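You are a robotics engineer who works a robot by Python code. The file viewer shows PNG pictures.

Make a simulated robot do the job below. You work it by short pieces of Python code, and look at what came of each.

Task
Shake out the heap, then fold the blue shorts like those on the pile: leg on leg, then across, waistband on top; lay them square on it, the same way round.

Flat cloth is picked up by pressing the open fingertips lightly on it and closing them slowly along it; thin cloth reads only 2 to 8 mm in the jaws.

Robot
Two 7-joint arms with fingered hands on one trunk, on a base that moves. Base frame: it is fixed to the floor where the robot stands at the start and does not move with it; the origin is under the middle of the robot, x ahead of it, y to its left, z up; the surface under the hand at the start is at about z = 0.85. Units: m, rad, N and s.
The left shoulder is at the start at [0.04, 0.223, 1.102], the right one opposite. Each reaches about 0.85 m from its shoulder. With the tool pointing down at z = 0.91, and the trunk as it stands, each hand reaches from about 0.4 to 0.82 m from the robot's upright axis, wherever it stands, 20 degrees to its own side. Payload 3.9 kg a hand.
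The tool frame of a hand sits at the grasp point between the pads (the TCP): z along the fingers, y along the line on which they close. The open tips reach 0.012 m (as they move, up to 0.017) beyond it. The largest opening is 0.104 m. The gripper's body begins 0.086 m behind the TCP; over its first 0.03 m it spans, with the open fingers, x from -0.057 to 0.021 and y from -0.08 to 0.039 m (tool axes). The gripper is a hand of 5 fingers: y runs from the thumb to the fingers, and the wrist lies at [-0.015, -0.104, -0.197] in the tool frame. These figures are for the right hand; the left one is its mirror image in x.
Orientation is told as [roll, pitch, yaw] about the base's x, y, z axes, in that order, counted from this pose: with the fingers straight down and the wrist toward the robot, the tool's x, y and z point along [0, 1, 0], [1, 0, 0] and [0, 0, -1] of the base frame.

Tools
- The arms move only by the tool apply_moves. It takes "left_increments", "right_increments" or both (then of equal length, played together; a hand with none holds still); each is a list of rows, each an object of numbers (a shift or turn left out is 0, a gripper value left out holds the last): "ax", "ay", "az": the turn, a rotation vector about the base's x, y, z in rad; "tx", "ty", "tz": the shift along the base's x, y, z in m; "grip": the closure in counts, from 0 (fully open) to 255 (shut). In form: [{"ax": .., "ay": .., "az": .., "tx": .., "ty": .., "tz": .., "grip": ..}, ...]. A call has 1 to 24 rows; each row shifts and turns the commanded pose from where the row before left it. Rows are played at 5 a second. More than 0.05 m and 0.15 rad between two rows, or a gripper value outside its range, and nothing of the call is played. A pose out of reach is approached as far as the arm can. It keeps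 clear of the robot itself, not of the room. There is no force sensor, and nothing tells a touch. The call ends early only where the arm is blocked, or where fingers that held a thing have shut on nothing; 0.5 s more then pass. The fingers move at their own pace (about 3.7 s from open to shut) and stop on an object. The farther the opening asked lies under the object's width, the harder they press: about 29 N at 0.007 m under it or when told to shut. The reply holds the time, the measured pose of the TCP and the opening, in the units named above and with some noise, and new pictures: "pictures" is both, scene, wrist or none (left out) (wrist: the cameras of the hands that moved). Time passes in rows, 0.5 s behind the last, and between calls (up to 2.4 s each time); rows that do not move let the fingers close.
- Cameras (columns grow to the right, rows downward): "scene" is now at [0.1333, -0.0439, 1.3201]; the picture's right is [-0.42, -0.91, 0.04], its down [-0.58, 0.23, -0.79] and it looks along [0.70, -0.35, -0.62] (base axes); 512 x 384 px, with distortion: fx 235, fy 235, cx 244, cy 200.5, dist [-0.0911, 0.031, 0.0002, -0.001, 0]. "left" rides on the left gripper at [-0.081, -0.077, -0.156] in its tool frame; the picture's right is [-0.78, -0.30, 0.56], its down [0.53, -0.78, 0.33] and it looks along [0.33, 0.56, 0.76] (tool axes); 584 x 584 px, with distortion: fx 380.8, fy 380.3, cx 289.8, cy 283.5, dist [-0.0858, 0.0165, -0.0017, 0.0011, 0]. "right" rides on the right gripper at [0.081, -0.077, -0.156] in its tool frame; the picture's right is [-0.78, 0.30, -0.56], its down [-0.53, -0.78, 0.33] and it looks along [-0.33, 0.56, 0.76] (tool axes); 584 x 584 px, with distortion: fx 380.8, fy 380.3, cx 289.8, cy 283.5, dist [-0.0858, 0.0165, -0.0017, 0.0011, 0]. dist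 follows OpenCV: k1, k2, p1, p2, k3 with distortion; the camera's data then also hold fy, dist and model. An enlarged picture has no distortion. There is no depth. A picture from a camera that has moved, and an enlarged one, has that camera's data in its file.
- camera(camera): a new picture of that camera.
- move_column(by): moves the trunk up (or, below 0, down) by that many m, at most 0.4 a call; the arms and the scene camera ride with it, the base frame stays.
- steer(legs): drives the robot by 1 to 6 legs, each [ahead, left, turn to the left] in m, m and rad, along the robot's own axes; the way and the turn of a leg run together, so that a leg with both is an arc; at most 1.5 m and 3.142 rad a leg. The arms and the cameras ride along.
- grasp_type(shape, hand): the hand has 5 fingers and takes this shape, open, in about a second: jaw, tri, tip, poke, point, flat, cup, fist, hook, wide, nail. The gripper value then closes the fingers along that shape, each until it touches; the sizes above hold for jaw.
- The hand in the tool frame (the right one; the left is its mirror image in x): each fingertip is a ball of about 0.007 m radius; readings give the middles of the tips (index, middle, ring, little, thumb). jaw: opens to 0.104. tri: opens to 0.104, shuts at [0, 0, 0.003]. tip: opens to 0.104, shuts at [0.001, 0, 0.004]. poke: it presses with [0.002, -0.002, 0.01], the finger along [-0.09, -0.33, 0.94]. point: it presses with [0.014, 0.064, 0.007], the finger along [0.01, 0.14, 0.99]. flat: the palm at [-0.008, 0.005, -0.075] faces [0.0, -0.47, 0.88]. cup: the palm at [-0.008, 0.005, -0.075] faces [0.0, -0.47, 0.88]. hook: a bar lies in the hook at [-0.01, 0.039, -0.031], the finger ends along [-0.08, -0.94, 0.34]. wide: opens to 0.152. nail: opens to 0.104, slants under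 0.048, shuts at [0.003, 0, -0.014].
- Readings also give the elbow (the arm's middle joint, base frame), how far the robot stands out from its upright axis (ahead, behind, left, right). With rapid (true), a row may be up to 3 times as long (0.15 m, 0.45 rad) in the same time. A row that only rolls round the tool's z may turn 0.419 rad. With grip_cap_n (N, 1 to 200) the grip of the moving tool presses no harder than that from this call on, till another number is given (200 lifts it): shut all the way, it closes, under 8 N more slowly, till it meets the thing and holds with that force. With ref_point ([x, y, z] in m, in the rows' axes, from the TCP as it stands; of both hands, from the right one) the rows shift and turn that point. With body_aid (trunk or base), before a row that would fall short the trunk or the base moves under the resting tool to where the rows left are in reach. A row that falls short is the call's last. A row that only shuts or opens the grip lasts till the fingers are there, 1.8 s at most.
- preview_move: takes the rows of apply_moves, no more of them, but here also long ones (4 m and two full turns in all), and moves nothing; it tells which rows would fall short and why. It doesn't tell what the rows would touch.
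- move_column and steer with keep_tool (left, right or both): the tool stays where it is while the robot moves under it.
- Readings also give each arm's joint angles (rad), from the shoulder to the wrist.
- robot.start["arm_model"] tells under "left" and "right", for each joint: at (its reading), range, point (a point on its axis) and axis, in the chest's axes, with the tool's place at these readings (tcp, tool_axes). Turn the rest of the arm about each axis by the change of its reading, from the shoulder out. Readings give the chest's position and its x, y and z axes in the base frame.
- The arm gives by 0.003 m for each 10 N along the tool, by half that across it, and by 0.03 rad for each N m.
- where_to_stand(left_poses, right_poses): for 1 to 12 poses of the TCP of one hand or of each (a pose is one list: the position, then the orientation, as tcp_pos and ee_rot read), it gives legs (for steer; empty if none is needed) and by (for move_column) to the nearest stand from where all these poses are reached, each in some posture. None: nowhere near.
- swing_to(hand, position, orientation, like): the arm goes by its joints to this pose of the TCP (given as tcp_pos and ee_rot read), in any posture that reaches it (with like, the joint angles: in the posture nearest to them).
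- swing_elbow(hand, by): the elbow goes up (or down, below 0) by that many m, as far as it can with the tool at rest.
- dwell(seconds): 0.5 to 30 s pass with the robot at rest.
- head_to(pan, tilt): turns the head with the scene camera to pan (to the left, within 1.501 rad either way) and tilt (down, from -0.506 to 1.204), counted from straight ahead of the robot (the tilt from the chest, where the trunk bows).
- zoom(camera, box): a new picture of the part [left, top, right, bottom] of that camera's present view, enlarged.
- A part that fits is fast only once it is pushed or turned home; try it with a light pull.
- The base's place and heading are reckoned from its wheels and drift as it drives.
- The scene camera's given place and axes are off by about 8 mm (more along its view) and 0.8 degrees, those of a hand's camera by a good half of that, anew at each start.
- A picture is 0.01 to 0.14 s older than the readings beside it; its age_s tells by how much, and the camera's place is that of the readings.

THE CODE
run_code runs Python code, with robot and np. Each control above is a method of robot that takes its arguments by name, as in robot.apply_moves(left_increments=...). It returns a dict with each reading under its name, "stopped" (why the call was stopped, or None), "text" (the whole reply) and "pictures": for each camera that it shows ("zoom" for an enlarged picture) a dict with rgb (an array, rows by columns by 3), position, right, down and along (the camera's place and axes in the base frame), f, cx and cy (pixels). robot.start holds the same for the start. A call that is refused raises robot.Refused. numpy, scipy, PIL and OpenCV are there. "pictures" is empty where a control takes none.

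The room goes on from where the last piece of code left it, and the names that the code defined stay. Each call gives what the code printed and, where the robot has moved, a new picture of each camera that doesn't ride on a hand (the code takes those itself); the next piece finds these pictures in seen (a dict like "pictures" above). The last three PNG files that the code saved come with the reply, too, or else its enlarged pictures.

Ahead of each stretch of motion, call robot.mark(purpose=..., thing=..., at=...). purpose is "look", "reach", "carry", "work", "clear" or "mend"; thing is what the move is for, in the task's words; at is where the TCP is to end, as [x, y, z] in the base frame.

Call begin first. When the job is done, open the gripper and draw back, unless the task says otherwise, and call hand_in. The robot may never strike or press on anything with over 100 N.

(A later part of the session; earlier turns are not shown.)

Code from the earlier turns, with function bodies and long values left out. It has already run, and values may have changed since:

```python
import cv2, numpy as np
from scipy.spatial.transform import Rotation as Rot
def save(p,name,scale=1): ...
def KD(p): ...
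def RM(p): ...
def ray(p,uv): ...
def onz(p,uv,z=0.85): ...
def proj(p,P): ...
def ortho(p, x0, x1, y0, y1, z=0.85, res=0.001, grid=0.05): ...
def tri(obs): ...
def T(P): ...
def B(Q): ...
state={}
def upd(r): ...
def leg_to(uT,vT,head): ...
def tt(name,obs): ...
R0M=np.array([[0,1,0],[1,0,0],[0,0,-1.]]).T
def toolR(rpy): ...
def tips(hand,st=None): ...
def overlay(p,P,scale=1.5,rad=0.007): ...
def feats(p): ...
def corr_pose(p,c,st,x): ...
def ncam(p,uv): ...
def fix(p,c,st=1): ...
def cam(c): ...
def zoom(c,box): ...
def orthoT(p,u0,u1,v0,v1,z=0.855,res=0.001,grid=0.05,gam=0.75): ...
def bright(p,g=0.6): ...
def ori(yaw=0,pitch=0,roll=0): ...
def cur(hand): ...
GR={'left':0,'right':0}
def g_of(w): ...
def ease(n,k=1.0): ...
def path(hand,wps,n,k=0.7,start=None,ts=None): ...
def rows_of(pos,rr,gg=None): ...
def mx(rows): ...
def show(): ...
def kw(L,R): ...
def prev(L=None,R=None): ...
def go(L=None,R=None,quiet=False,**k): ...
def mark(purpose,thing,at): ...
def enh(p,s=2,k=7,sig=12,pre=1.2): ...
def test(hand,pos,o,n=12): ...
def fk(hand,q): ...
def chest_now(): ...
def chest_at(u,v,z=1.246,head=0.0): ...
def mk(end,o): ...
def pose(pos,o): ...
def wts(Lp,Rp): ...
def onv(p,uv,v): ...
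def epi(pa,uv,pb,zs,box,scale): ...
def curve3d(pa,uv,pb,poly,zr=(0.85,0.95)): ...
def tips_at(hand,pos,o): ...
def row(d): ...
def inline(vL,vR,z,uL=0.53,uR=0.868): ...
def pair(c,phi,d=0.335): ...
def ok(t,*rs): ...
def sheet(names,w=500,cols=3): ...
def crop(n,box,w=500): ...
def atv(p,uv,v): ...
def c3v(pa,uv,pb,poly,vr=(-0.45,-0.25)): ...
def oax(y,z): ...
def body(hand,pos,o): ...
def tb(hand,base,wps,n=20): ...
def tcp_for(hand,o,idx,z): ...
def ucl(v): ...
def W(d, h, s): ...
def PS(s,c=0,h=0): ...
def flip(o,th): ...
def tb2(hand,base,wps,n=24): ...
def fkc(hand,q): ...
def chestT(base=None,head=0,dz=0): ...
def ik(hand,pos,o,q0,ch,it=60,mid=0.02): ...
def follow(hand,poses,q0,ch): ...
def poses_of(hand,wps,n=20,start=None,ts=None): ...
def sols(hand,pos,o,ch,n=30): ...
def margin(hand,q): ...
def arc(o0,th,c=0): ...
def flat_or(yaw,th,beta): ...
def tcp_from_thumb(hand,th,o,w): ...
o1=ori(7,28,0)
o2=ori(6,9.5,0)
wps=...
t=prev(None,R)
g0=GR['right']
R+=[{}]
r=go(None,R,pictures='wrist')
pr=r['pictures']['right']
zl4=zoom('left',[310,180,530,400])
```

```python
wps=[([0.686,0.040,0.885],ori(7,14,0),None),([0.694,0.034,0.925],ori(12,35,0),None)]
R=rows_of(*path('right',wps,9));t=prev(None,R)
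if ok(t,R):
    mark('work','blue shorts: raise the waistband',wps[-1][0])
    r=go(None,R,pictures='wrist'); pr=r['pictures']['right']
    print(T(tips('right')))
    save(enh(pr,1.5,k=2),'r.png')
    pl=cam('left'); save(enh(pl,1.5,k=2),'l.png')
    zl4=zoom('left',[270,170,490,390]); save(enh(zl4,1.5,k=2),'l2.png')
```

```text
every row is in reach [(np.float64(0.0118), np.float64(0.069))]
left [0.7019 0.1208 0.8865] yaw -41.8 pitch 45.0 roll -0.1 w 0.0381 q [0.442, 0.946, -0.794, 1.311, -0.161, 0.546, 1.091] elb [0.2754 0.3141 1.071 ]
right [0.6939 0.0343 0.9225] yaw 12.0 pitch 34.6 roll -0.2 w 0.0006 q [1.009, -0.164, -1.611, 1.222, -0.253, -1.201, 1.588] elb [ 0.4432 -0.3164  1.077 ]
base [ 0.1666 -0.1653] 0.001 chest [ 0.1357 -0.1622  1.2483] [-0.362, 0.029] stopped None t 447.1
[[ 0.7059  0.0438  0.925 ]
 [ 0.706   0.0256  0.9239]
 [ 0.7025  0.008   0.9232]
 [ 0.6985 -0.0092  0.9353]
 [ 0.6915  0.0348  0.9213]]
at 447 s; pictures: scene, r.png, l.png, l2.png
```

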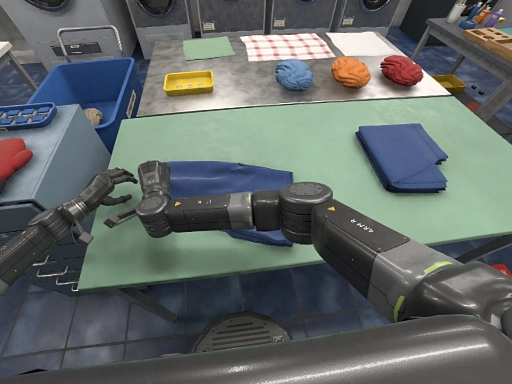

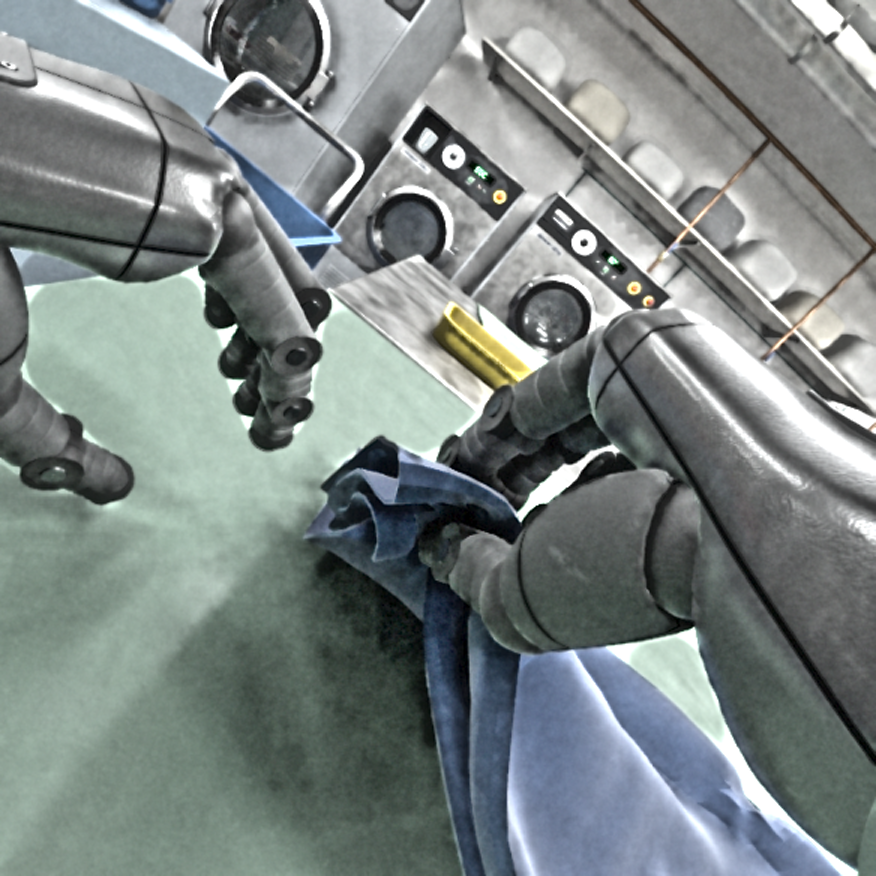

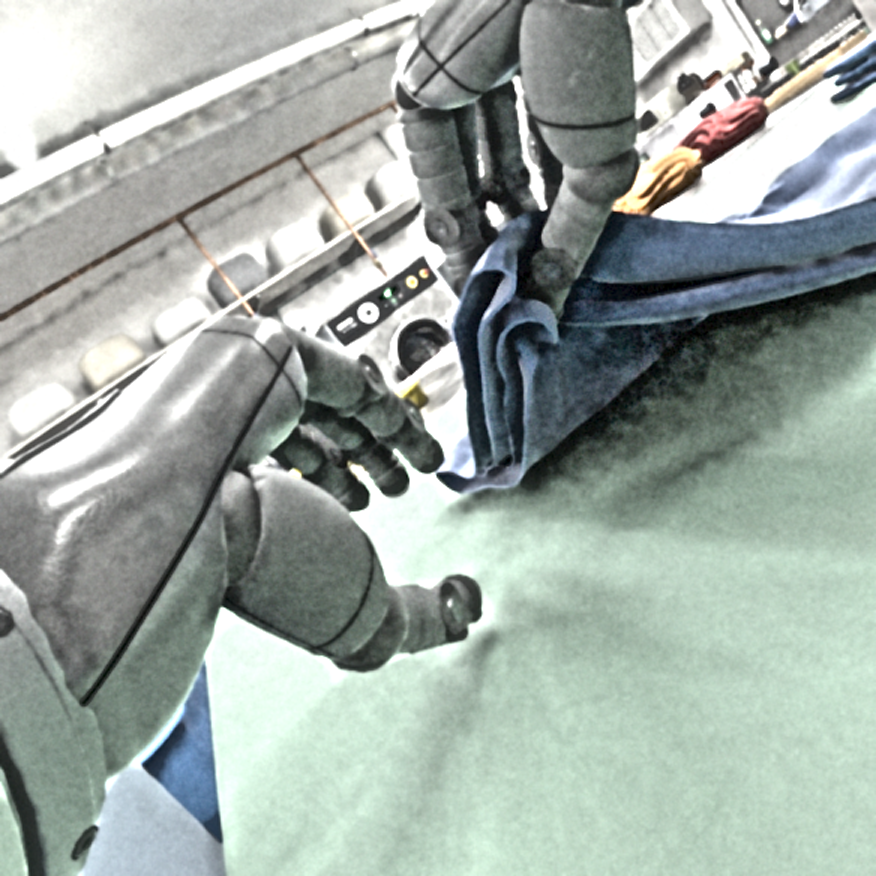

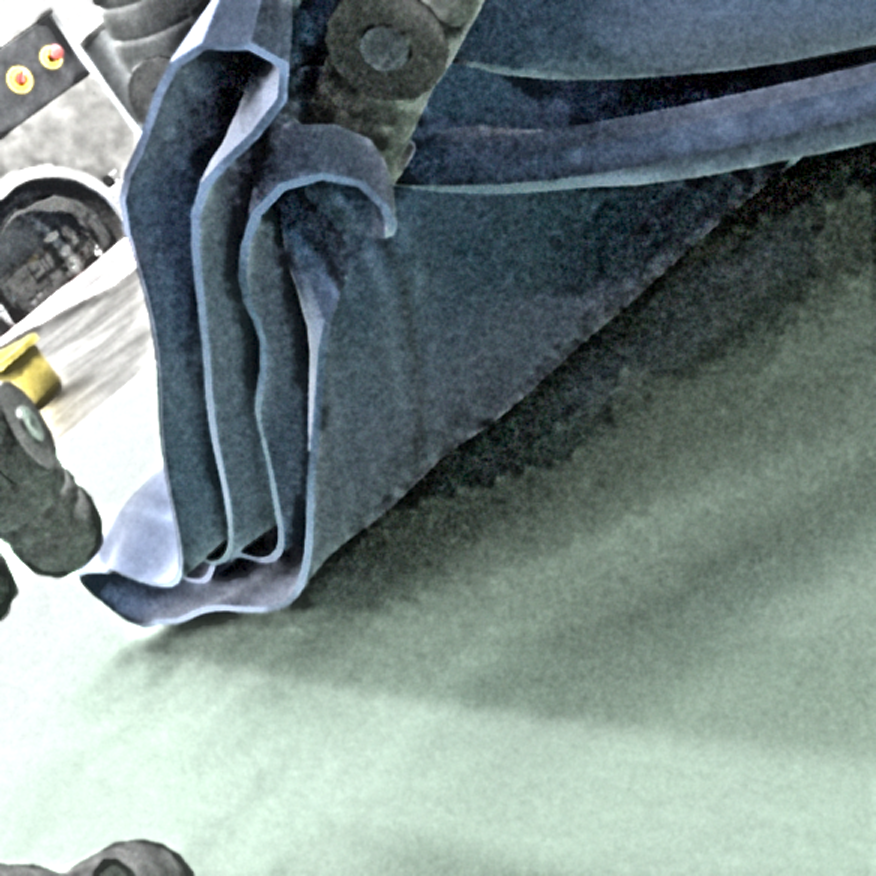

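```python
zr4=zoom('right',[180,270,320,410]); save(enh(zr4,1.5,k=3),'r.png')
tt('bend',[(zl4,(292,603),1.5),(pr,(305,537),1.5)])
tt('fold end',[(zl4,(85,578),1.5),(pr,(380,437),1.5)])
tt('lower corner tip',[(zl4,(385,236),1.5),(pr,(375,560),1.5)])
tt('upper corner',[(zl4,(285,80),1.5),(pr,(397,503),1.5)])
for uv in [(450,455),(600,330),(790,165)]: print(T(onz(zl4,[np.array(uv)/1.5],0.854)))
```

```text
bend [0.7439 0.062  0.8576] [0.0022 0.0022]
fold end [0.864  0.0509 0.8625] [0.0037 0.0037]
lower corner tip [0.6833 0.0462 0.9081] [0.0018 0.0018]
upper corner [0.6708 0.0553 0.9345] [0.0009 0.0009]
[[0.7546 0.0117 0.854 ]]
[[ 0.7443 -0.0275  0.854 ]]
[[ 0.7331 -0.0834  0.854 ]]
at 447 s; pictures: r.png
```

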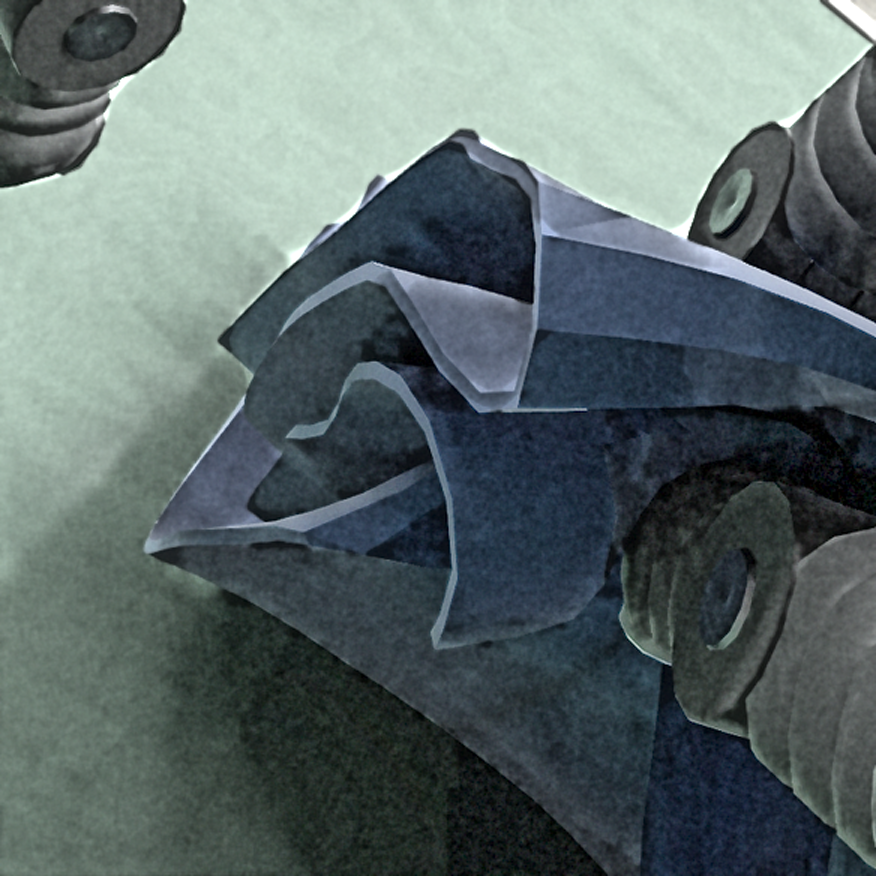

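```python
def hand_sph(hand,pos,o,w):
    s=1 if hand=='right' else -1; yt=w/2+0.007; S=[]
    def cap(a,b,ra,rb,n=4):
        for t in np.linspace(0,1,n): S.append(np.r_[np.array(a)*(1-t)+np.array(b)*t,ra*(1-t)+rb*t])
    for x,xk,dz in((0.006,0.010,0),(-0.011,-0.010,0),(-0.028,-0.028,-0.004),(-0.043,-0.046,-0.018)):
        P=[(x,yt,0.004+dz),(x,yt+0.012,-0.014+dz),(x,0.6*yt+0.03,-0.04+dz/2),(xk,0.025,-0.09)];r=[0.008,0.009,0.011,0.014]
        for i in range(3): cap(P[i],P[i+1],r[i],r[i+1])
        cap(P[3],(-0.015+(xk+0.015)*0.5,-0.06,-0.165),0.014,0.022,6)
    cap((-0.015,-0.06,-0.16),(-0.015,-0.104,-0.197),0.035,0.045)
    P=[(0,-yt,0.002),(0,-yt-0.008,-0.02),(0,-0.04-0.3*yt,-0.055),(0,-0.055,-0.095)];r=[0.009,0.011,0.016,0.024]
    for i in range(3): cap(P[i],P[i+1],r[i],r[i+1])
    cap((0.081,-0.077,-0.156),(0.0,-0.1,-0.19),0.024,0.012,5)
    S=np.array(S);S[:,0]*=s;M=o.as_matrix()@R0M
    return np.c_[S[:,:3]@M.T+pos,S[:,3]]
def gap(A,Bb): return (np.linalg.norm(A[:,None,:3]-Bb[None,:,:3],axis=2)-A[:,None,3]-Bb[None,:,3]).min()
ch=chestT();out=[]
for name,pR_,pL_ in [('slope35',[0.682,0.03,0.938],[0.738,0.036,0.895]),('slope45',[0.70,0.028,0.955],[0.748,0.036,0.908]),('slope45 far',[0.70,0.028,0.955],[0.757,0.036,0.90]),('slope60',[0.73,0.025,0.98],[0.765,0.036,0.925])]:
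  for yR,pR2 in[(12,35),(25,45),(35,55),(20,60)]:
    oR_=ori(yR,pR2,0);qR,eR=ik('right',pR_,oR_,state['right_joint angles'],ch);A=hand_sph('right',pR_,oR_,0.004)
    for yL in(-42,-50,-58):
      for pit,rl in[(45,0),(55,0),(50,-15),(60,-25)]:
        oL_=ori(yL,0,0)*Rot.from_rotvec([np.radians(rl),0,0])*ori(0,pit,0)
        Bb=hand_sph('left',pL_,oL_,0.045);qL,eL=ik('left',pL_,oL_,state['left_joint angles'],ch)
        out.append((round(gap(A,Bb),3),name,yR,pR2,yL,pit,rl,'low %.3f'%(Bb[:,2]-Bb[:,3]).min(),'e %.3f %.3f'%(eR,eL),'camz %.2f'%body('left',pL_,oL_)['cam'][2]))
for nm in('slope35','slope45','slope45 far','slope60'):
  for yL in(-42,-50,-58):
    print(sorted([x for x in out if x[1]==nm and x[4]==yL and x[8]=='e 0.000 0.000'],reverse=True)[:2])
```

```text
[(np.float64(0.033), 'slope35', 35, 55, -42, 60, -25, 'low 0.851', 'e 0.000 0.000', 'camz 0.94'), (np.float64(0.033), 'slope35', 20, 60, -42, 60, -25, 'low 0.851', 'e 0.000 0.000', 'camz 0.94')]
[(np.float64(0.039), 'slope35', 35, 55, -50, 60, -25, 'low 0.851', 'e 0.000 0.000', 'camz 0.94'), (np.float64(0.039), 'slope35', 20, 60, -50, 60, -25, 'low 0.851', 'e 0.000 0.000', 'camz 0.94')]
[(np.float64(0.043), 'slope35', 20, 60, -58, 60, -25, 'low 0.851', 'e 0.000 0.000', 'camz 0.94'), (np.float64(0.042), 'slope35', 25, 45, -58, 60, -25, 'low 0.851', 'e 0.000 0.000', 'camz 0.94')]
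[(np.float64(0.029), 'slope45', 35, 55, -42, 60, -25, 'low 0.864', 'e 0.000 0.000', 'camz 0.95'), (np.float64(0.029), 'slope45', 20, 60, -42, 60, -25, 'low 0.864', 'e 0.000 0.000', 'camz 0.95')]
[(np.float64(0.034), 'slope45', 35, 55, -50, 60, -25, 'low 0.864', 'e 0.000 0.000', 'camz 0.95'), (np.float64(0.033), 'slope45', 20, 60, -50, 60, -25, 'low 0.864', 'e 0.000 0.000', 'camz 0.95')]
[(np.float64(0.037), 'slope45', 20, 60, -58, 60, -25, 'low 0.864', 'e 0.000 0.000', 'camz 0.95'), (np.float64(0.036), 'slope45', 25, 45, -58, 60, -25, 'low 0.864', 'e 0.000 0.000', 'camz 0.95')]
[(np.float64(0.034), 'slope45 far', 20, 60, -42, 60, -25, 'low 0.856', 'e 0.000 0.000', 'camz 0.94'), (np.float64(0.033), 'slope45 far', 35, 55, -42, 60, -25, 'low 0.856', 'e 0.000 0.000', 'camz 0.94')]
[(np.float64(0.04), 'slope45 far', 35, 55, -50, 60, -25, 'low 0.856', 'e 0.000 0.000', 'camz 0.94'), (np.float64(0.039), 'slope45 far', 25, 45, -50, 60, -25, 'low 0.856', 'e 0.000 0.000', 'camz 0.94')]
[(np.float64(0.044), 'slope45 far', 35, 55, -58, 60, -25, 'low 0.856', 'e 0.000 0.000', 'camz 0.94'), (np.float64(0.044), 'slope45 far', 20, 60, -58, 60, -25, 'low 0.856', 'e 0.000 0.000', 'camz 0.94')]
[(np.float64(0.023), 'slope60', 35, 55, -42, 60, -25, 'low 0.881', 'e 0.000 0.000', 'camz 0.97'), (np.float64(0.023), 'slope60', 20, 60, -42, 60, -25, 'low 0.881', 'e 0.000 0.000', 'camz 0.97')]
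[(np.float64(0.026), 'slope60', 35, 55, -50, 60, -25, 'low 0.881', 'e 0.000 0.000', 'camz 0.97'), (np.float64(0.026), 'slope60', 20, 60, -50, 60, -25, 'low 0.881', 'e 0.000 0.000', 'camz 0.97')]
[(np.float64(0.028), 'slope60', 20, 60, -58, 60, -25, 'low 0.881', 'e 0.000 0.000', 'camz 0.97'), (np.float64(0.027), 'slope60', 25, 45, -58, 60, -25, 'low 0.881', 'e 0.000 0.000', 'camz 0.97')]
at 447 s; pictures: none, as the robot has not moved
```

```python
def oLr(y,p,r): return ori(y,0,0)*Rot.from_rotvec([np.radians(r),0,0])*ori(0,p,0)
def eqyaw(o,slope):
    "yaw of the fingers in the plane of the cloth once it is flat"
    M=o.as_matrix()@R0M; y=M[:,1]; n=np.array([np.sin(np.radians(slope)),0,np.cos(np.radians(slope))])
    ax=np.cross(y,n); Rm=Rot.from_rotvec(ax/np.linalg.norm(ax)*np.arccos(y@n))
    z=Rot.from_rotvec([0,-np.radians(slope),0]).apply(Rm.apply(M[:,2])); return np.degrees(np.arctan2(z[1],z[0])),np.degrees(np.arccos(y@n))
pG=np.array([0.748,0.036,0.905])
for cand in [(-42,55,-20),(-35,55,-25),(-50,60,-25)]:
    o0=oLr(*cand);ey,ang=eqyaw(o0,42);print(cand,round(ey),round(ang),'gap',round(gap(hand_sph('right',[0.695,0.028,0.95],ori(20,52,0),0.004),hand_sph('left',pG,o0,0.045)),3),'low',round((lambda S:(S[:,2]-S[:,3]).min())(hand_sph('left',pG,o0,0.045)),3))
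    res=[]
    for bm in (-20,0,15):
     for th,beta in [(120,-20),(120,0),(135,-20),(135,-10),(135,0),(135,15),(150,-10),(150,0),(150,15)]:
      for bu,bv1 in [(0.17,-0.55),(0.24,-0.55),(0.17,-0.68)]:
        oe=flat_or(ey,th,beta);om=flat_or(ey,85,bm)
        P=poses_of('left',[(PS(0.27,0,0.225),om),(PS(0.505,0,0.04),oe)],14,start=(pG,o0),ts=[0.5,1])
        q=state['left_joint angles'];out=[]
        for i,(p,o) in enumerate(P):
            for f in ([0] if i<7 else [1] if i>7 else np.linspace(0,1,4)):
                q,e=ik('left',p,o,q,chestT((0.167+(bu-0.167)*f,-0.165+(bv1+0.165)*f)));out.append((q,e))
        Q=np.array([x[0] for x in out]);S=hand_sph('left',P[-1][0],oe,0.03)
        res.append((round(max(x[1] for x in out),3),round(np.abs(np.diff(Q,axis=0)).sum(),1),round(min(margin('left',x) for x in Q),2),bm,th,beta,bu,bv1,np.round(Q[-1],1).tolist(),round((S[:,2]-S[:,3]).min(),3)))
    for x in sorted(res)[:9]: print('  ',*x)
```

```text
(-42, 55, -20) -45 11 gap 0.028 low 0.872
   0.0 15.8 0.05 15 135 15 0.17 -0.55 [1.8, 0.2, -2.5, 1.7, -2.0, 0.5, 2.6] 0.862
   0.0 15.8 0.05 15 135 15 0.24 -0.55 [1.8, 0.4, -2.4, 2.0, -2.3, 0.8, 2.8] 0.862
   0.0 15.8 0.05 15 150 15 0.17 -0.55 [1.8, 0.1, -2.5, 1.7, -2.0, 0.7, 2.5] 0.858
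   0.0 15.8 0.05 15 150 15 0.24 -0.55 [1.8, 0.2, -2.4, 1.9, -2.2, 0.9, 2.8] 0.858
   0.0 16.4 0.19 0 135 15 0.24 -0.55 [1.7, 0.4, -2.3, 2.0, -2.3, 0.8, 2.7] 0.862
   0.0 16.5 0.19 0 150 15 0.24 -0.55 [1.7, 0.3, -2.3, 1.9, -2.2, 1.0, 2.7] 0.858
   0.0 17.0 0.05 0 120 -20 0.17 -0.55 [1.5, 0.5, -2.4, 1.9, -0.3, -0.9, 0.4] 0.863
   0.0 17.0 0.08 0 135 15 0.17 -0.55 [1.8, 0.3, -2.4, 1.7, -2.0, 0.6, 2.6] 0.862
   0.0 17.1 0.05 15 135 0 0.24 -0.55 [1.5, 0.5, -2.2, 2.1, -2.8, 1.1, 3.0] 0.86
(-35, 55, -25) -42 3 gap 0.029 low 0.873
   0.0 14.3 0.05 0 120 -20 0.17 -0.55 [1.5, 0.5, -2.5, 1.9, -0.4, -1.0, 0.5] 0.861
   0.0 14.5 0.33 0 120 -20 0.17 -0.68 [1.3, 1.0, -2.1, 1.9, -0.7, -0.6, 0.2] 0.861
   0.0 15.0 0.05 15 135 15 0.17 -0.55 [1.8, 0.3, -2.5, 1.7, -2.1, 0.6, 2.7] 0.862
   0.0 15.0 0.05 15 150 15 0.17 -0.55 [1.8, 0.1, -2.5, 1.7, -2.0, 0.7, 2.6] 0.858
   0.0 15.4 0.05 15 120 -20 0.17 -0.68 [1.5, 0.9, -2.5, 1.9, -0.8, -0.7, 0.5] 0.861
   0.0 15.5 0.05 15 150 15 0.24 -0.55 [1.8, 0.2, -2.4, 1.9, -2.2, 0.9, 2.8] 0.858
   0.0 15.6 0.05 15 135 15 0.24 -0.55 [1.8, 0.4, -2.4, 2.0, -2.4, 0.8, 2.8] 0.862
   0.0 16.1 0.05 0 135 15 0.17 -0.55 [1.8, 0.3, -2.4, 1.7, -2.1, 0.6, 2.6] 0.862
   0.0 16.3 0.05 0 150 15 0.17 -0.55 [1.8, 0.2, -2.5, 1.7, -2.1, 0.8, 2.5] 0.858
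(-50, 60, -25) -54 10 gap 0.037 low 0.861
   0.0 14.3 0.25 15 135 15 0.17 -0.55 [1.7, 0.3, -2.3, 1.6, -1.8, 0.7, 2.4] 0.863
   0.0 14.3 0.3 15 135 15 0.24 -0.55 [1.7, 0.4, -2.3, 1.9, -2.0, 0.9, 2.7] 0.863
   0.0 14.6 0.22 15 150 15 0.17 -0.55 [1.7, 0.1, -2.3, 1.5, -1.8, 0.9, 2.4] 0.859
   0.0 14.6 0.27 15 150 15 0.24 -0.55 [1.7, 0.2, -2.3, 1.8, -2.0, 1.1, 2.6] 0.859
   0.0 15.5 0.07 15 120 0 0.24 -0.55 [1.5, 0.6, -2.1, 2.0, -2.6, 0.9, 2.9] 0.865
   0.0 15.6 0.07 15 135 0 0.24 -0.55 [1.6, 0.4, -2.2, 2.0, -2.5, 1.1, 2.9] 0.861
   0.0 15.7 0.18 15 120 0 0.17 -0.55 [1.6, 0.6, -2.2, 1.8, -2.4, 0.7, 2.8] 0.865
   0.0 15.8 0.1 15 150 0 0.24 -0.55 [1.6, 0.2, -2.3, 1.9, -2.4, 1.3, 2.9] 0.854
   0.0 15.8 0.18 15 135 0 0.17 -0.55 [1.7, 0.4, -2.3, 1.8, -2.4, 0.9, 2.8] 0.861
at 447 s; pictures: none, as the robot has not moved
```

```python
oG=oLr(-44,57,-25)
Rw=[([0.693,0.028,0.95],ori(20,52,0),None)]
Lw=[([0.712,0.112,0.905],oLr(-43,51,-12),g_of(0.045)),([0.730,0.092,0.915],oG,g_of(0.048))]
L=rows_of(*path('left',Lw,8));R=rows_of(*path('right',Rw,8));t=prev(L,R)
if ok(t,L,R):
    mark('reach','blue shorts: middle of the waistband',[0.748,0.032,0.905])
    r=go(L,R,pictures='wrist'); pr=r['pictures']['right'];pl=r['pictures']['left']
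    print(T(tips('left')))
    save(enh(pr,1.5,k=2),'r.png');save(enh(pl,1.5,k=2),'l.png')
    zl4=zoom('left',[250,200,470,420]); save(enh(zl4,1.5,k=2),'l2.png')
```

```text
every row is in reach [(np.float64(0.0086), np.float64(0.082)), (np.float64(0.0048), np.float64(0.057))]
left [0.7284 0.0922 0.9167] yaw -11.0 pitch 50.0 roll -40.7 w 0.0456 q [0.515, 0.803, -0.791, 1.112, 0.007, 0.735, 1.337] elb [0.3048 0.2831 1.048 ]
right [0.6931 0.0277 0.9499] yaw 19.7 pitch 52.0 roll 0.3 w 0.0006 q [0.937, -0.045, -1.634, 1.321, -0.689, -1.093, 1.759] elb [ 0.4345 -0.3548  1.053 ]
base [ 0.1666 -0.1653] 0.001 chest [ 0.1358 -0.1625  1.248 ] [-0.362, 0.029] stopped None t 450.1
[[0.7449 0.0816 0.9404]
 [0.7561 0.0927 0.9337]
 [0.7657 0.1065 0.9288]
 [0.7718 0.1251 0.9305]
 [0.7109 0.0945 0.891 ]]
at 450 s; pictures: scene, r.png, l.png, l2.png
```

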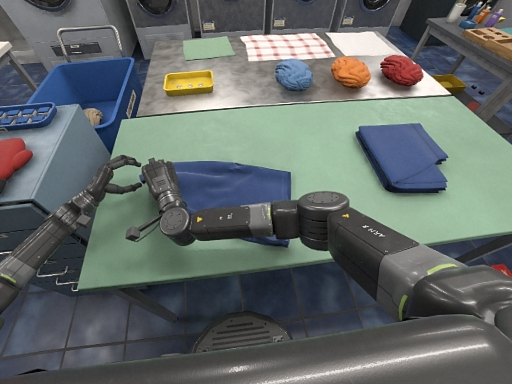

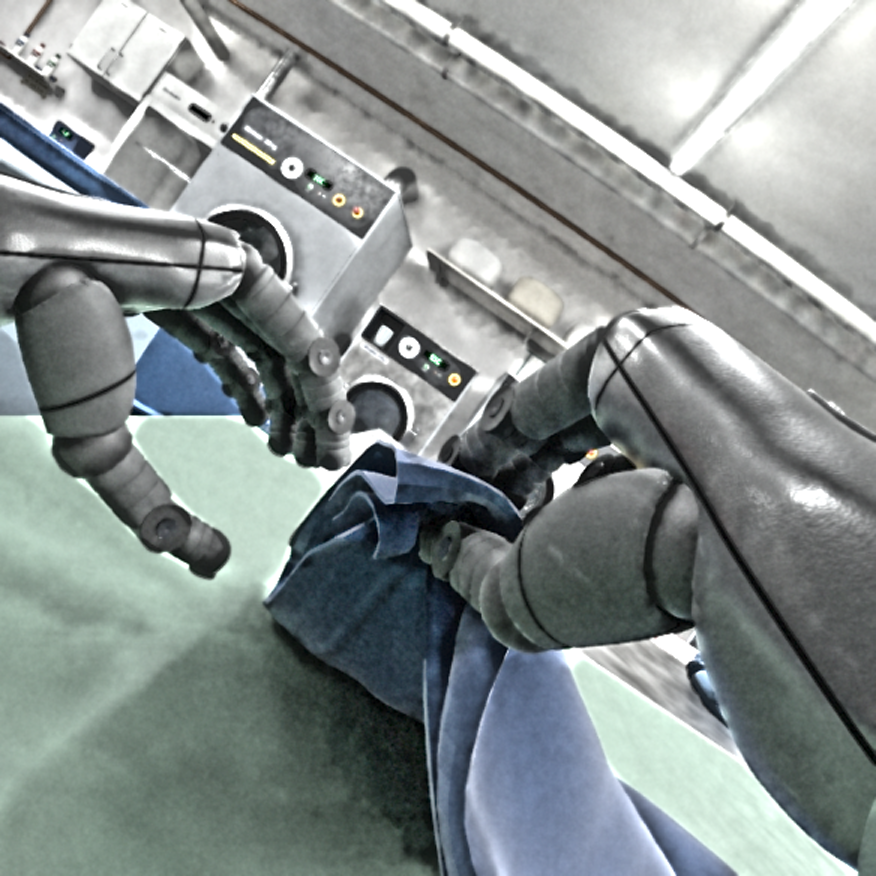

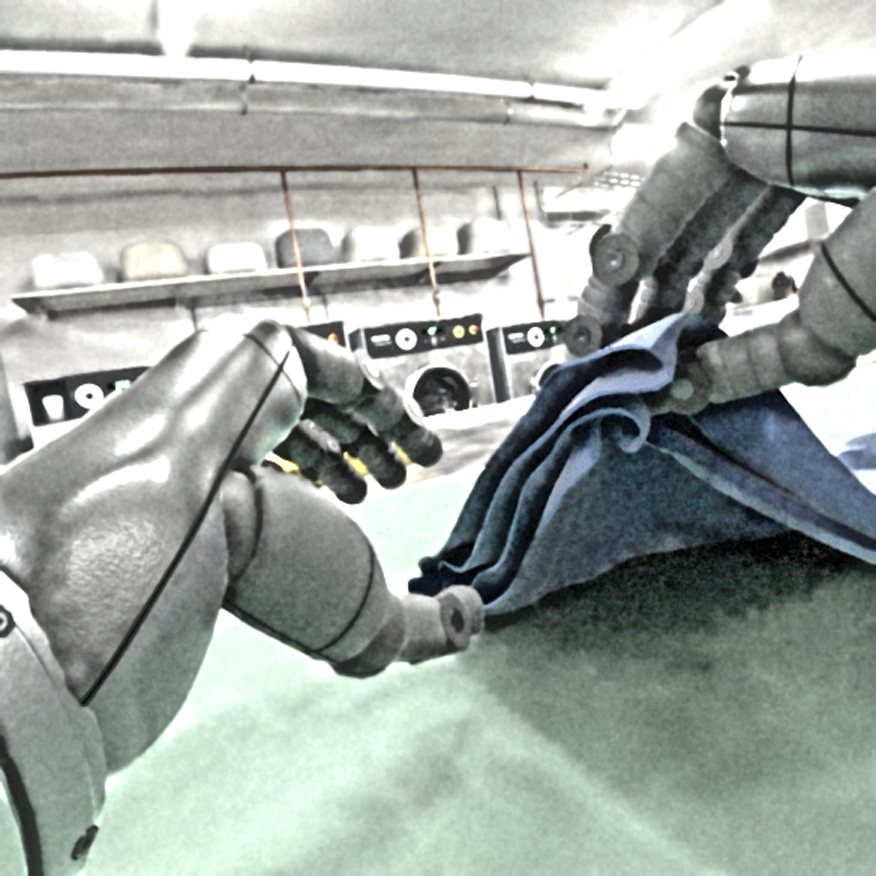

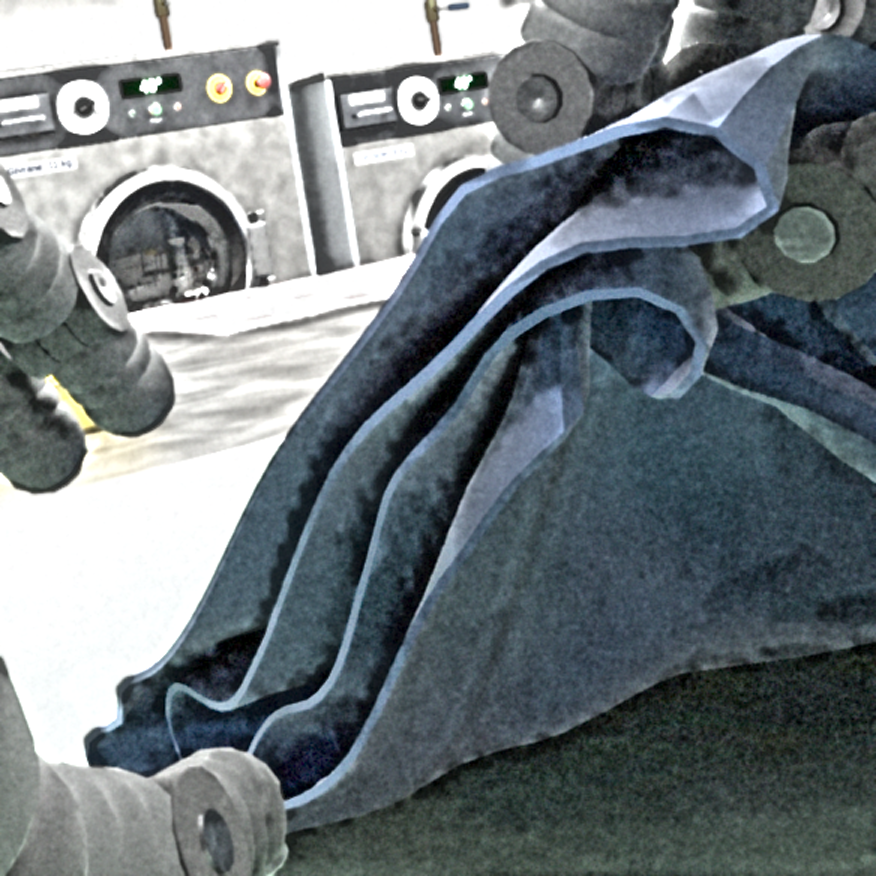

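```python
def onv(p,uv,v):
    c=T(p['position']);P=T(onz(p,[np.array(uv,float)],c[2]-0.05 ))[0];d=P-c
    return c+d*(v-c[1])/d[1]
for nm,uvs in [('top',[(90,740),(160,665),(230,540),(290,430),(380,310),(460,190),(660,122),(770,200)]),('bottom',[(290,803),(360,740),(430,600),(490,520),(570,425)])]:
    for uv in uvs: print(nm,uv,np.round(onv(zl4,np.array(uv)/1.5,0.055),3),np.round(onv(zl4,np.array(uv)/1.5,0.065),3))
poly=np.array([[265,603],[300,555],[340,535],[375,520]])/1.5
for uv in [(290,803),(360,740),(430,600),(490,520)]: print(curve3d(zl4,np.array(uv)/1.5,pr,poly,(0.84,0.95)))
tt('top kink',[(zl4,(460,190),1.5),(pr,(377,443),1.5)])
tt('corner',[(zl4,(772,205),1.5),(pr,(397,503),1.5)])
```

```text
top (90, 740) [0.858 0.055 0.85 ] [0.831 0.065 0.861]
top (160, 665) [0.812 0.055 0.878] [0.788 0.065 0.886]
top (230, 540) [0.773 0.055 0.909] [0.753 0.065 0.914]
top (290, 430) [0.746 0.055 0.93 ] [0.729 0.065 0.933]
top (380, 310) [0.717 0.055 0.948] [0.703 0.065 0.95 ]
top (460, 190) [0.696 0.055 0.963] [0.684 0.065 0.963]
top (660, 122) [0.663 0.055 0.967] [0.653 0.065 0.967]
top (770, 200) [0.651 0.055 0.958] [0.642 0.065 0.959]
bottom (290, 803) [0.767 0.055 0.863] [0.748 0.065 0.873]
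bottom (360, 740) [0.741 0.055 0.881] [0.724 0.065 0.889]
bottom (430, 600) [0.716 0.055 0.908] [0.702 0.065 0.913]
bottom (490, 520) [0.701 0.055 0.921] [0.687 0.065 0.925]
bottom (570, 425) [0.683 0.055 0.934] [0.671 0.065 0.937]
(array([0.7494, 0.0643, 0.872 ]), np.float64(0.3))
(array([0.7279, 0.0627, 0.8874]), np.float64(0.3))
(array([0.7083, 0.0605, 0.9109]), np.float64(0.5))
(array([0.6989, 0.0562, 0.9216]), np.float64(0.3))
top kink [0.6905 0.0596 0.9631] [0.0001 0.0001]
corner [0.6609 0.0436 0.9563] [0.0001 0.0001]
at 450 s; pictures: none, as the robot has not moved
```

```python
pG=np.array([0.740,0.033,0.903])
print(gap(hand_sph('right',*cur('right'),0.004),hand_sph('left',pG,oG,0.05)))
L=rows_of(*path('left',[([0.735,0.072,0.906],oG,g_of(0.054)),(pG,oG,None)],7));t=prev(L,None)
if ok(t,L):
    r=go(L,None,pictures='wrist');pl=r['pictures']['left'];pr=cam('right')
    print(T(tips('left')))
    save(enh(pr,1.5,k=2),'r.png');save(enh(pl,1.5,k=2),'l.png')
```

```text
0.02856739647033776
every row is in reach [(np.float64(0.0121), np.float64(0.004))]
left [0.7406 0.0327 0.902 ] yaw -11.5 pitch 49.3 roll -40.0 w 0.0522 q [0.531, 0.696, -0.813, 1.129, -0.017, 0.625, 1.29] elb [0.3197 0.2557 1.03  ]
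right [0.6933 0.0276 0.9499] yaw 19.7 pitch 52.0 roll 0.3 w 0.0006 q [0.937, -0.045, -1.634, 1.319, -0.689, -1.093, 1.759] elb [ 0.4345 -0.3548  1.053 ]
base [ 0.1666 -0.1653] 0.001 chest [ 0.136  -0.1629  1.248 ] [-0.362, 0.029] stopped None t 451.8
[[0.7606 0.0209 0.9286]
 [0.7705 0.0328 0.9202]
 [0.7795 0.0459 0.9163]
 [0.7857 0.0649 0.9172]
 [0.7199 0.0352 0.8738]]
at 452 s; pictures: scene, r.png, l.png
```

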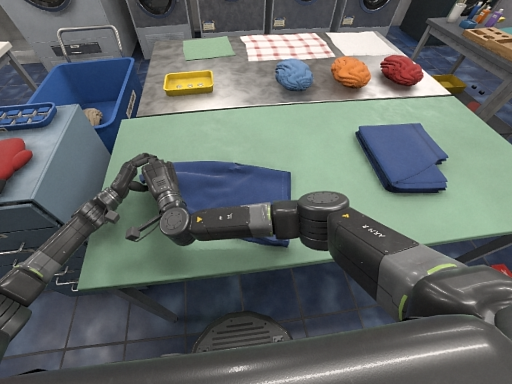

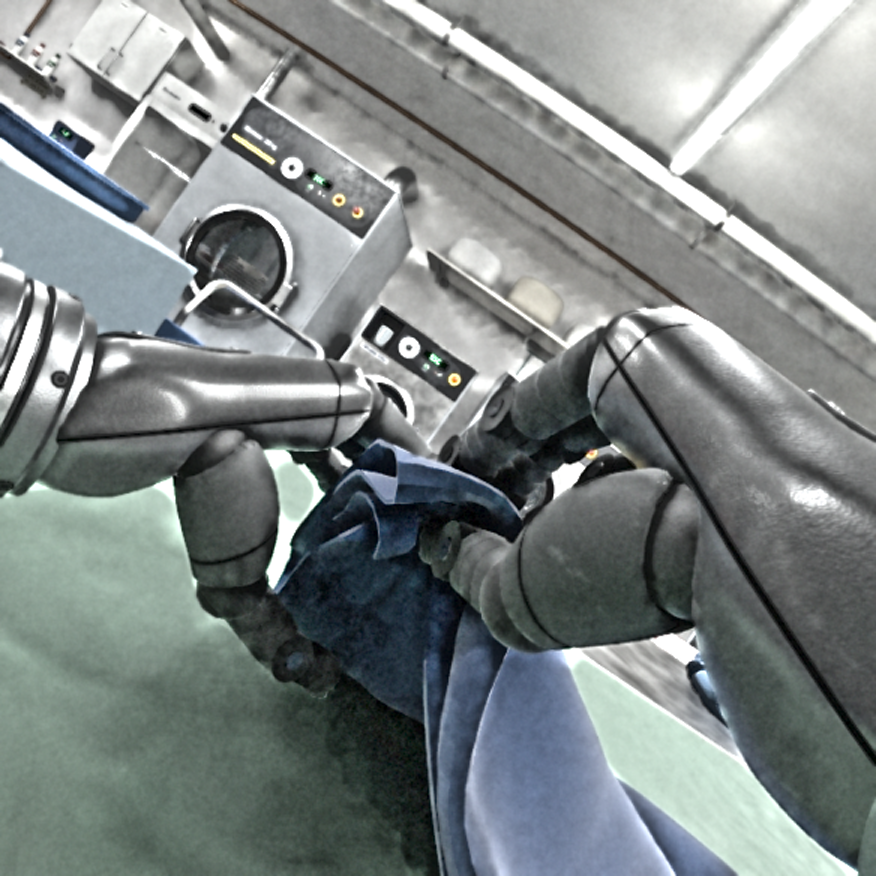

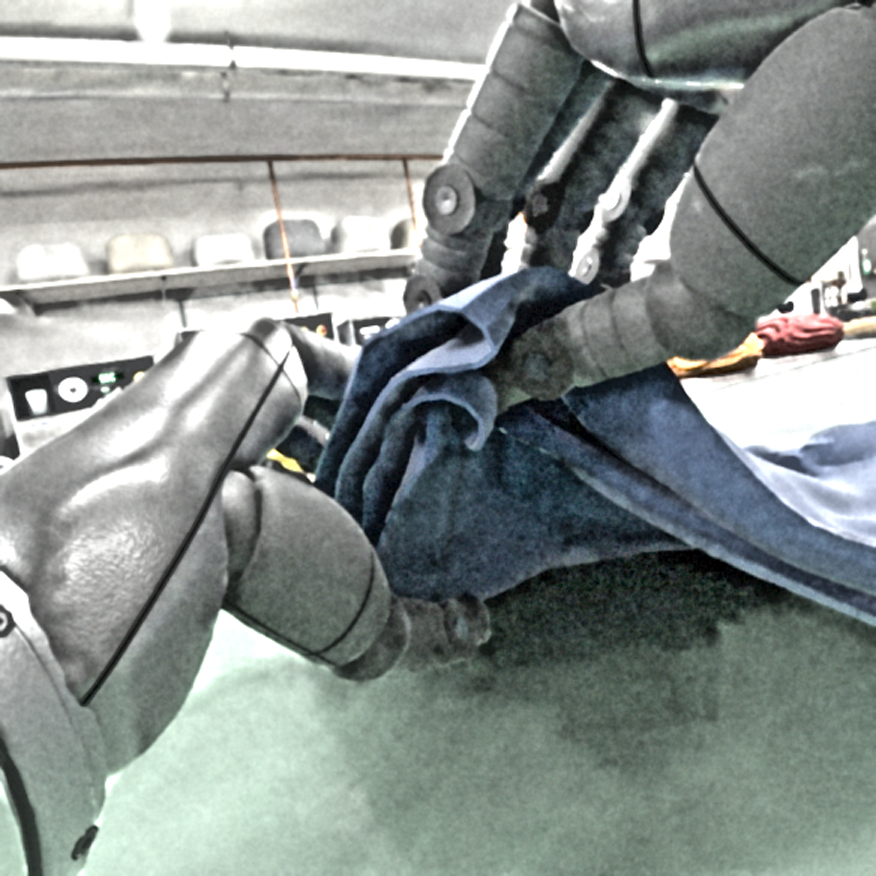

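```python
L=[dict(grip=int(g)) for g in np.linspace(GR['left'],255,10)[1:]]+[{}]
r=go(L,None,pictures='wrist');pl=r['pictures']['left'];pr=cam('right')
print(T(tips('left')))
save(enh(pr,1.5,k=2),'r.png');save(enh(pl,1.5,k=2),'l.png')
```

```text
left [0.7403 0.0324 0.903 ] yaw -11.4 pitch 49.3 roll -40.2 w 0.0096 q [0.531, 0.696, -0.812, 1.133, -0.017, 0.625, 1.292] elb [0.3184 0.2562 1.03  ]
right [0.6936 0.0275 0.9496] yaw 19.7 pitch 52.0 roll 0.3 w 0.0003 q [0.937, -0.045, -1.634, 1.319, -0.689, -1.093, 1.761] elb [ 0.4345 -0.3548  1.053 ]
base [ 0.1666 -0.1653] 0.001 chest [ 0.136  -0.1629  1.248 ] [-0.362, 0.029] stopped None t 455.2
[[0.7485 0.0281 0.9107]
 [0.7564 0.0356 0.9061]
 [0.7631 0.0495 0.8971]
 [0.7677 0.0693 0.8982]
 [0.739  0.034  0.8985]]
at 455 s; pictures: scene, r.png, l.png
```

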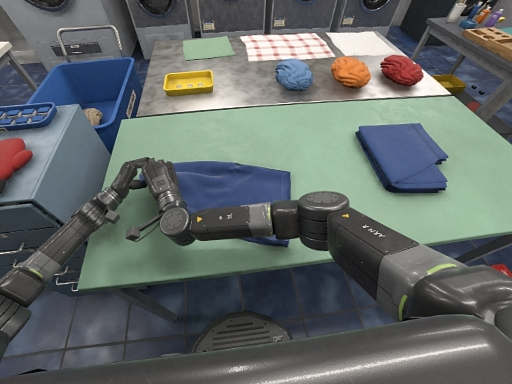

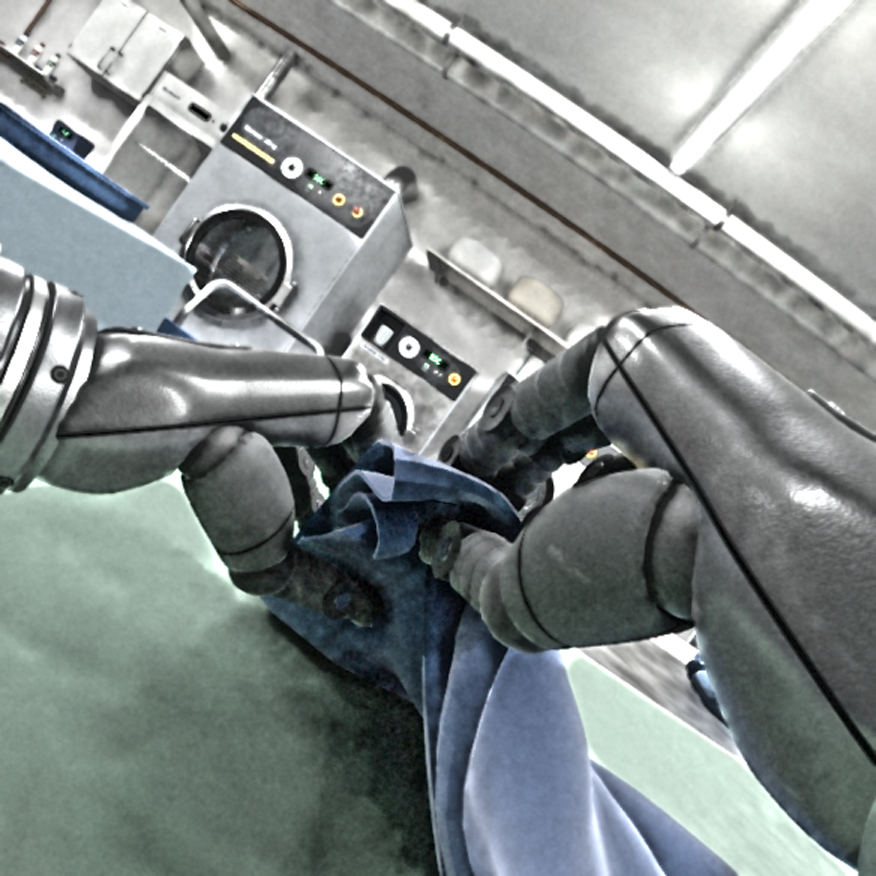

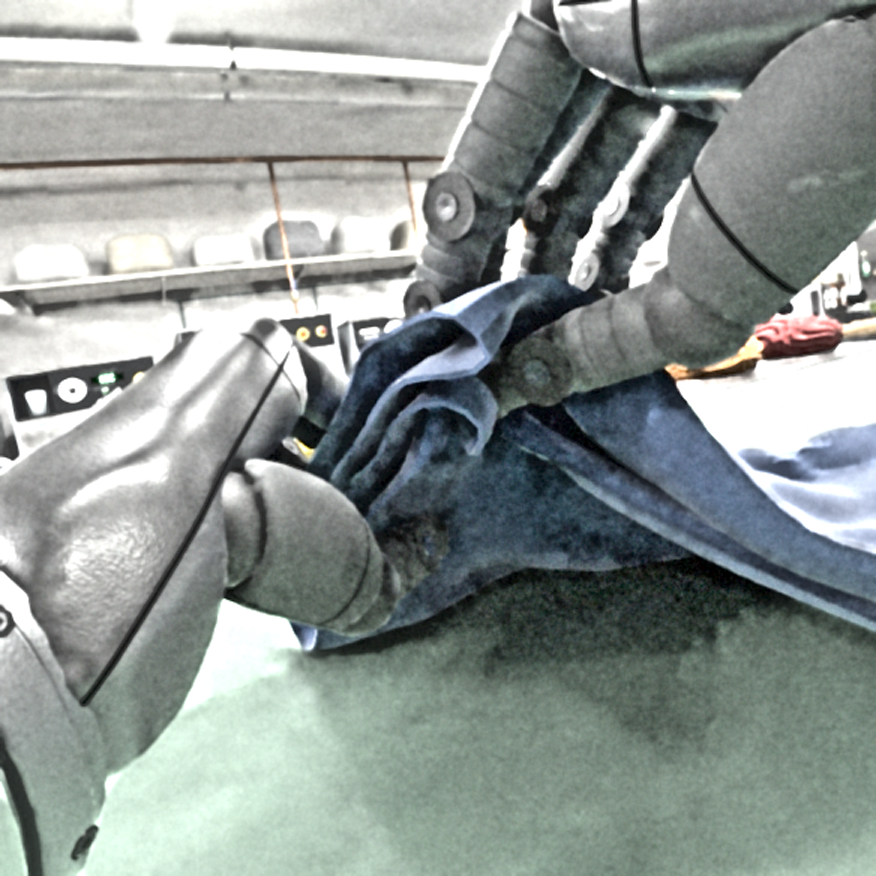

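```python
ey,ang=eqyaw(oG,42);print(ey,ang)
def rows_seq(hand,segs,start=None):
    rows=[];st=start or cur(hand)
    for p,o,k in segs:
        rows+=rows_of(*path(hand,[(p,o)],k,k=0,start=st)); st=(np.array(p),o)
    return rows
for bm in (-10,5,20):
  for th,beta in [(120,-20),(135,0),(135,15),(150,15)]:
    for sh in ([0,0.38,0],[-0.07,0.38,0],[0,0.5,0]):
        om=flat_or(ey,85,bm);oe=flat_or(ey,th,beta);sh=np.array(sh)
        segs=[(PS(0.25,0,0.21),om,9),(PS(0.25,0,0.21)+sh,om,5),(PS(0.495,0,0.04)+sh,oe,10)]
        t=robot.preview_move(left_increments=rows_seq('left',segs))['text'].split('\n')[0]
        print(bm,th,beta,sh,t[:110])
```

```text
-48.80805440467305 7.360079700783517
-10 120 -20 [0.   0.38 0.  ] left hand would fall short: row 24 (row 24: the arm would meet the other arm; short by 0.032 m and 0.07 rad; t
-10 120 -20 [-0.07  0.38  0.  ] left hand would fall short: row 22, 23, 24 (row 22: the arm would meet the other arm; short by 0.026 m and 0.0
-10 120 -20 [0.  0.5 0. ] every row is in reach
-10 135 0 [0.   0.38 0.  ] left hand would fall short: row 24 (row 24: the arm would meet the other arm; short by 0.03 m and 0.087 rad; t
-10 135 0 [-0.07  0.38  0.  ] left hand would fall short: row 22, 23, 24 (row 22: the arm would meet the other arm; short by 0.031 m and 0.0
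-10 135 0 [0.  0.5 0. ] every row is in reach
-10 135 15 [0.   0.38 0.  ] every row is in reach
-10 135 15 [-0.07  0.38  0.  ] left hand would fall short: row 22, 23, 24 (row 22: the arm would meet the other arm; short by 0.022 m and 0.0
-10 135 15 [0.  0.5 0. ] every row is in reach
-10 150 15 [0.   0.38 0.  ] every row is in reach
-10 150 15 [-0.07  0.38  0.  ] left hand would fall short: row 22, 23, 24 (row 22: the arm would meet the other arm; short by 0.031 m and 0.1
-10 150 15 [0.  0.5 0. ] every row is in reach
5 120 -20 [0.   0.38 0.  ] left hand would fall short: row 24 (row 24: the arm would meet the other arm; short by 0.032 m and 0.087 rad; 
5 120 -20 [-0.07  0.38  0.  ] left hand would fall short: row 22, 23, 24 (row 22: the arm would meet the other arm; short by 0.027 m and 0.0
5 120 -20 [0.  0.5 0. ] every row is in reach
5 135 0 [0.   0.38 0.  ] left hand would fall short: row 24 (row 24: the arm would meet the other arm; short by 0.027 m and 0.087 rad; 
5 135 0 [-0.07  0.38  0.  ] left hand would fall short: row 22, 23, 24 (row 22: the arm would meet the other arm; short by 0.029 m and 0.0
5 135 0 [0.  0.5 0. ] every row is in reach
5 135 15 [0.   0.38 0.  ] every row is in reach
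5 135 15 [-0.07  0.38  0.  ] left hand would fall short: row 22, 23, 24 (row 22: the arm would meet the other arm; short by 0.02 m and 0.05
5 135 15 [0.  0.5 0. ] every row is in reach
5 150 15 [0.   0.38 0.  ] every row is in reach
5 150 15 [-0.07  0.38  0.  ] left hand would fall short: row 22, 23, 24 (row 22: the arm would meet the other arm; short by 0.027 m and 0.1
5 150 15 [0.  0.5 0. ] every row is in reach
20 120 -20 [0.   0.38 0.  ] left hand would fall short: row 24 (row 24: the arm would meet the other arm; short by 0.032 m and 0.105 rad; 
20 120 -20 [-0.07  0.38  0.  ] left hand would fall short: row 22, 23, 24 (row 22: the arm would meet the other arm; short by 0.027 m and 0.0
20 120 -20 [0.  0.5 0. ] every row is in reach
20 135 0 [0.   0.38 0.  ] left hand would fall short: row 24 (row 24: the arm would meet the other arm; short by 0.025 m and 0.07 rad; t
20 135 0 [-0.07  0.38  0.  ] left hand would fall short: row 22, 23, 24 (row 22: the arm would meet the other arm; short by 0.025 m and 0.0
20 135 0 [0.  0.5 0. ] every row is in reach
20 135 15 [0.   0.38 0.  ] every row is in reach
20 135 15 [-0.07  0.38  0.  ] left hand would fall short: row 22, 23, 24 (row 22: the arm would meet the other arm; short by 0.019 m and 0.0
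20 135 15 [0.  0.5 0. ] every row is in reach
20 150 15 [0.   0.38 0.  ] every row is in reach
20 150 15 [-0.07  0.38  0.  ] left hand would fall short: row 22, 23, 24 (row 22: the arm would meet the other arm; short by 0.025 m and 0.0
20 150 15 [0.  0.5 0. ] every row is in reach
at 455 s; pictures: scene
```

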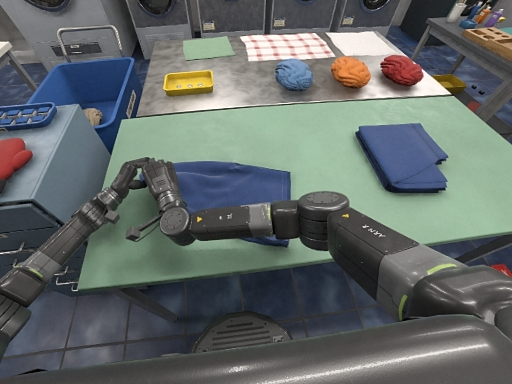

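```python
pR,oR=cur('right')
R=[dict(grip=int(g)) for g in np.linspace(255,g_of(0.03),5)[1:]]+[{}]
G0=GR['right'];GR['right']=g_of(0.03)
R+=rows_of(*path('right',[(pR+[-0.055,-0.012,0.0],oR,None),([0.56,-0.12,0.985],ori(15,42,0),None),([0.50,-0.47,1.03],ori(10,25,0),None)],19))
GR['right']=G0
t=prev(None,R)
if ok(t,R):
    mark('clear','blue shorts: waist corner',[0.50,-0.47,1.03])
    r=go(None,R);pl=cam('left')
    save(enh(pl,1.5,k=2),'l.png')
    zs=zoom('scene',[115,125,340,275]); save(enh(zs,2,k=2),'z.png');save(orthoT(zs,0.42,0.88,-0.48,0.14,z=0.862,res=0.0007),'o.png')
```

```text
right hand would fall short: row 16, 17, 18, 19, 20, 21, 22, 23, 24 (row 16: joint 4 at its end (1 is at the shoulder); short by 0.006 m and 0.0 rad; the last pose is in reach with the trunk moved by -0.25 m; with body_aid the robot looks for a place from which the rows are in reach) [(np.float64(0.0435), np.float64(0.046))]
at 455 s; pictures: scene
```

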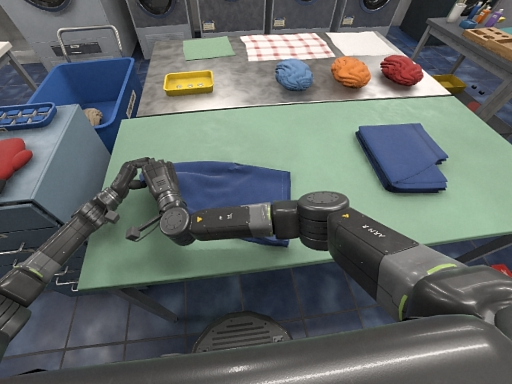

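```python
pR,oR=cur('right')
R=[dict(grip=int(g)) for g in np.linspace(255,g_of(0.03),5)[1:]]+[{}]
G0=GR['right'];GR['right']=g_of(0.03)
R+=rows_of(*path('right',[(pR+[-0.055,-0.012,0.0],oR,None),([0.585,-0.13,0.965],ori(17,48,0),None),([0.575,-0.53,0.99],ori(10,42,0),None)],19))
GR['right']=G0
t=prev(None,R)
if ok(t,R):
    mark('clear','blue shorts: waist corner',[0.575,-0.53,0.99])
    r=go(None,R);pl=cam('left')
    save(enh(pl,1.5,k=2),'l.png')
    zs=zoom('scene',[115,125,340,275]); save(enh(zs,2,k=2),'z.png');save(orthoT(zs,0.42,0.88,-0.48,0.14,z=0.862,res=0.0007),'o.png')
```

```text
every row is in reach [(np.float64(0.0467), np.float64(0.023))]
left [0.7394 0.031  0.9032] yaw -11.5 pitch 49.3 roll -40.0 w 0.0042 q [0.531, 0.695, -0.812, 1.127, -0.017, 0.628, 1.29] elb [0.3188 0.2553 1.03  ]
right [ 0.5744 -0.5299  0.99  ] yaw 10.3 pitch 42.0 roll 0.0 w 0.0294 q [0.789, 1.639, -1.527, 2.169, -1.086, -0.618, 2.424] elb [ 0.1703 -0.7162  1.251 ]
base [ 0.1666 -0.1653] 0.001 chest [ 0.1346 -0.166   1.2482] [-0.362, 0.029] stopped None t 462.5
at 463 s; pictures: scene, l.png, z.png, o.png
```

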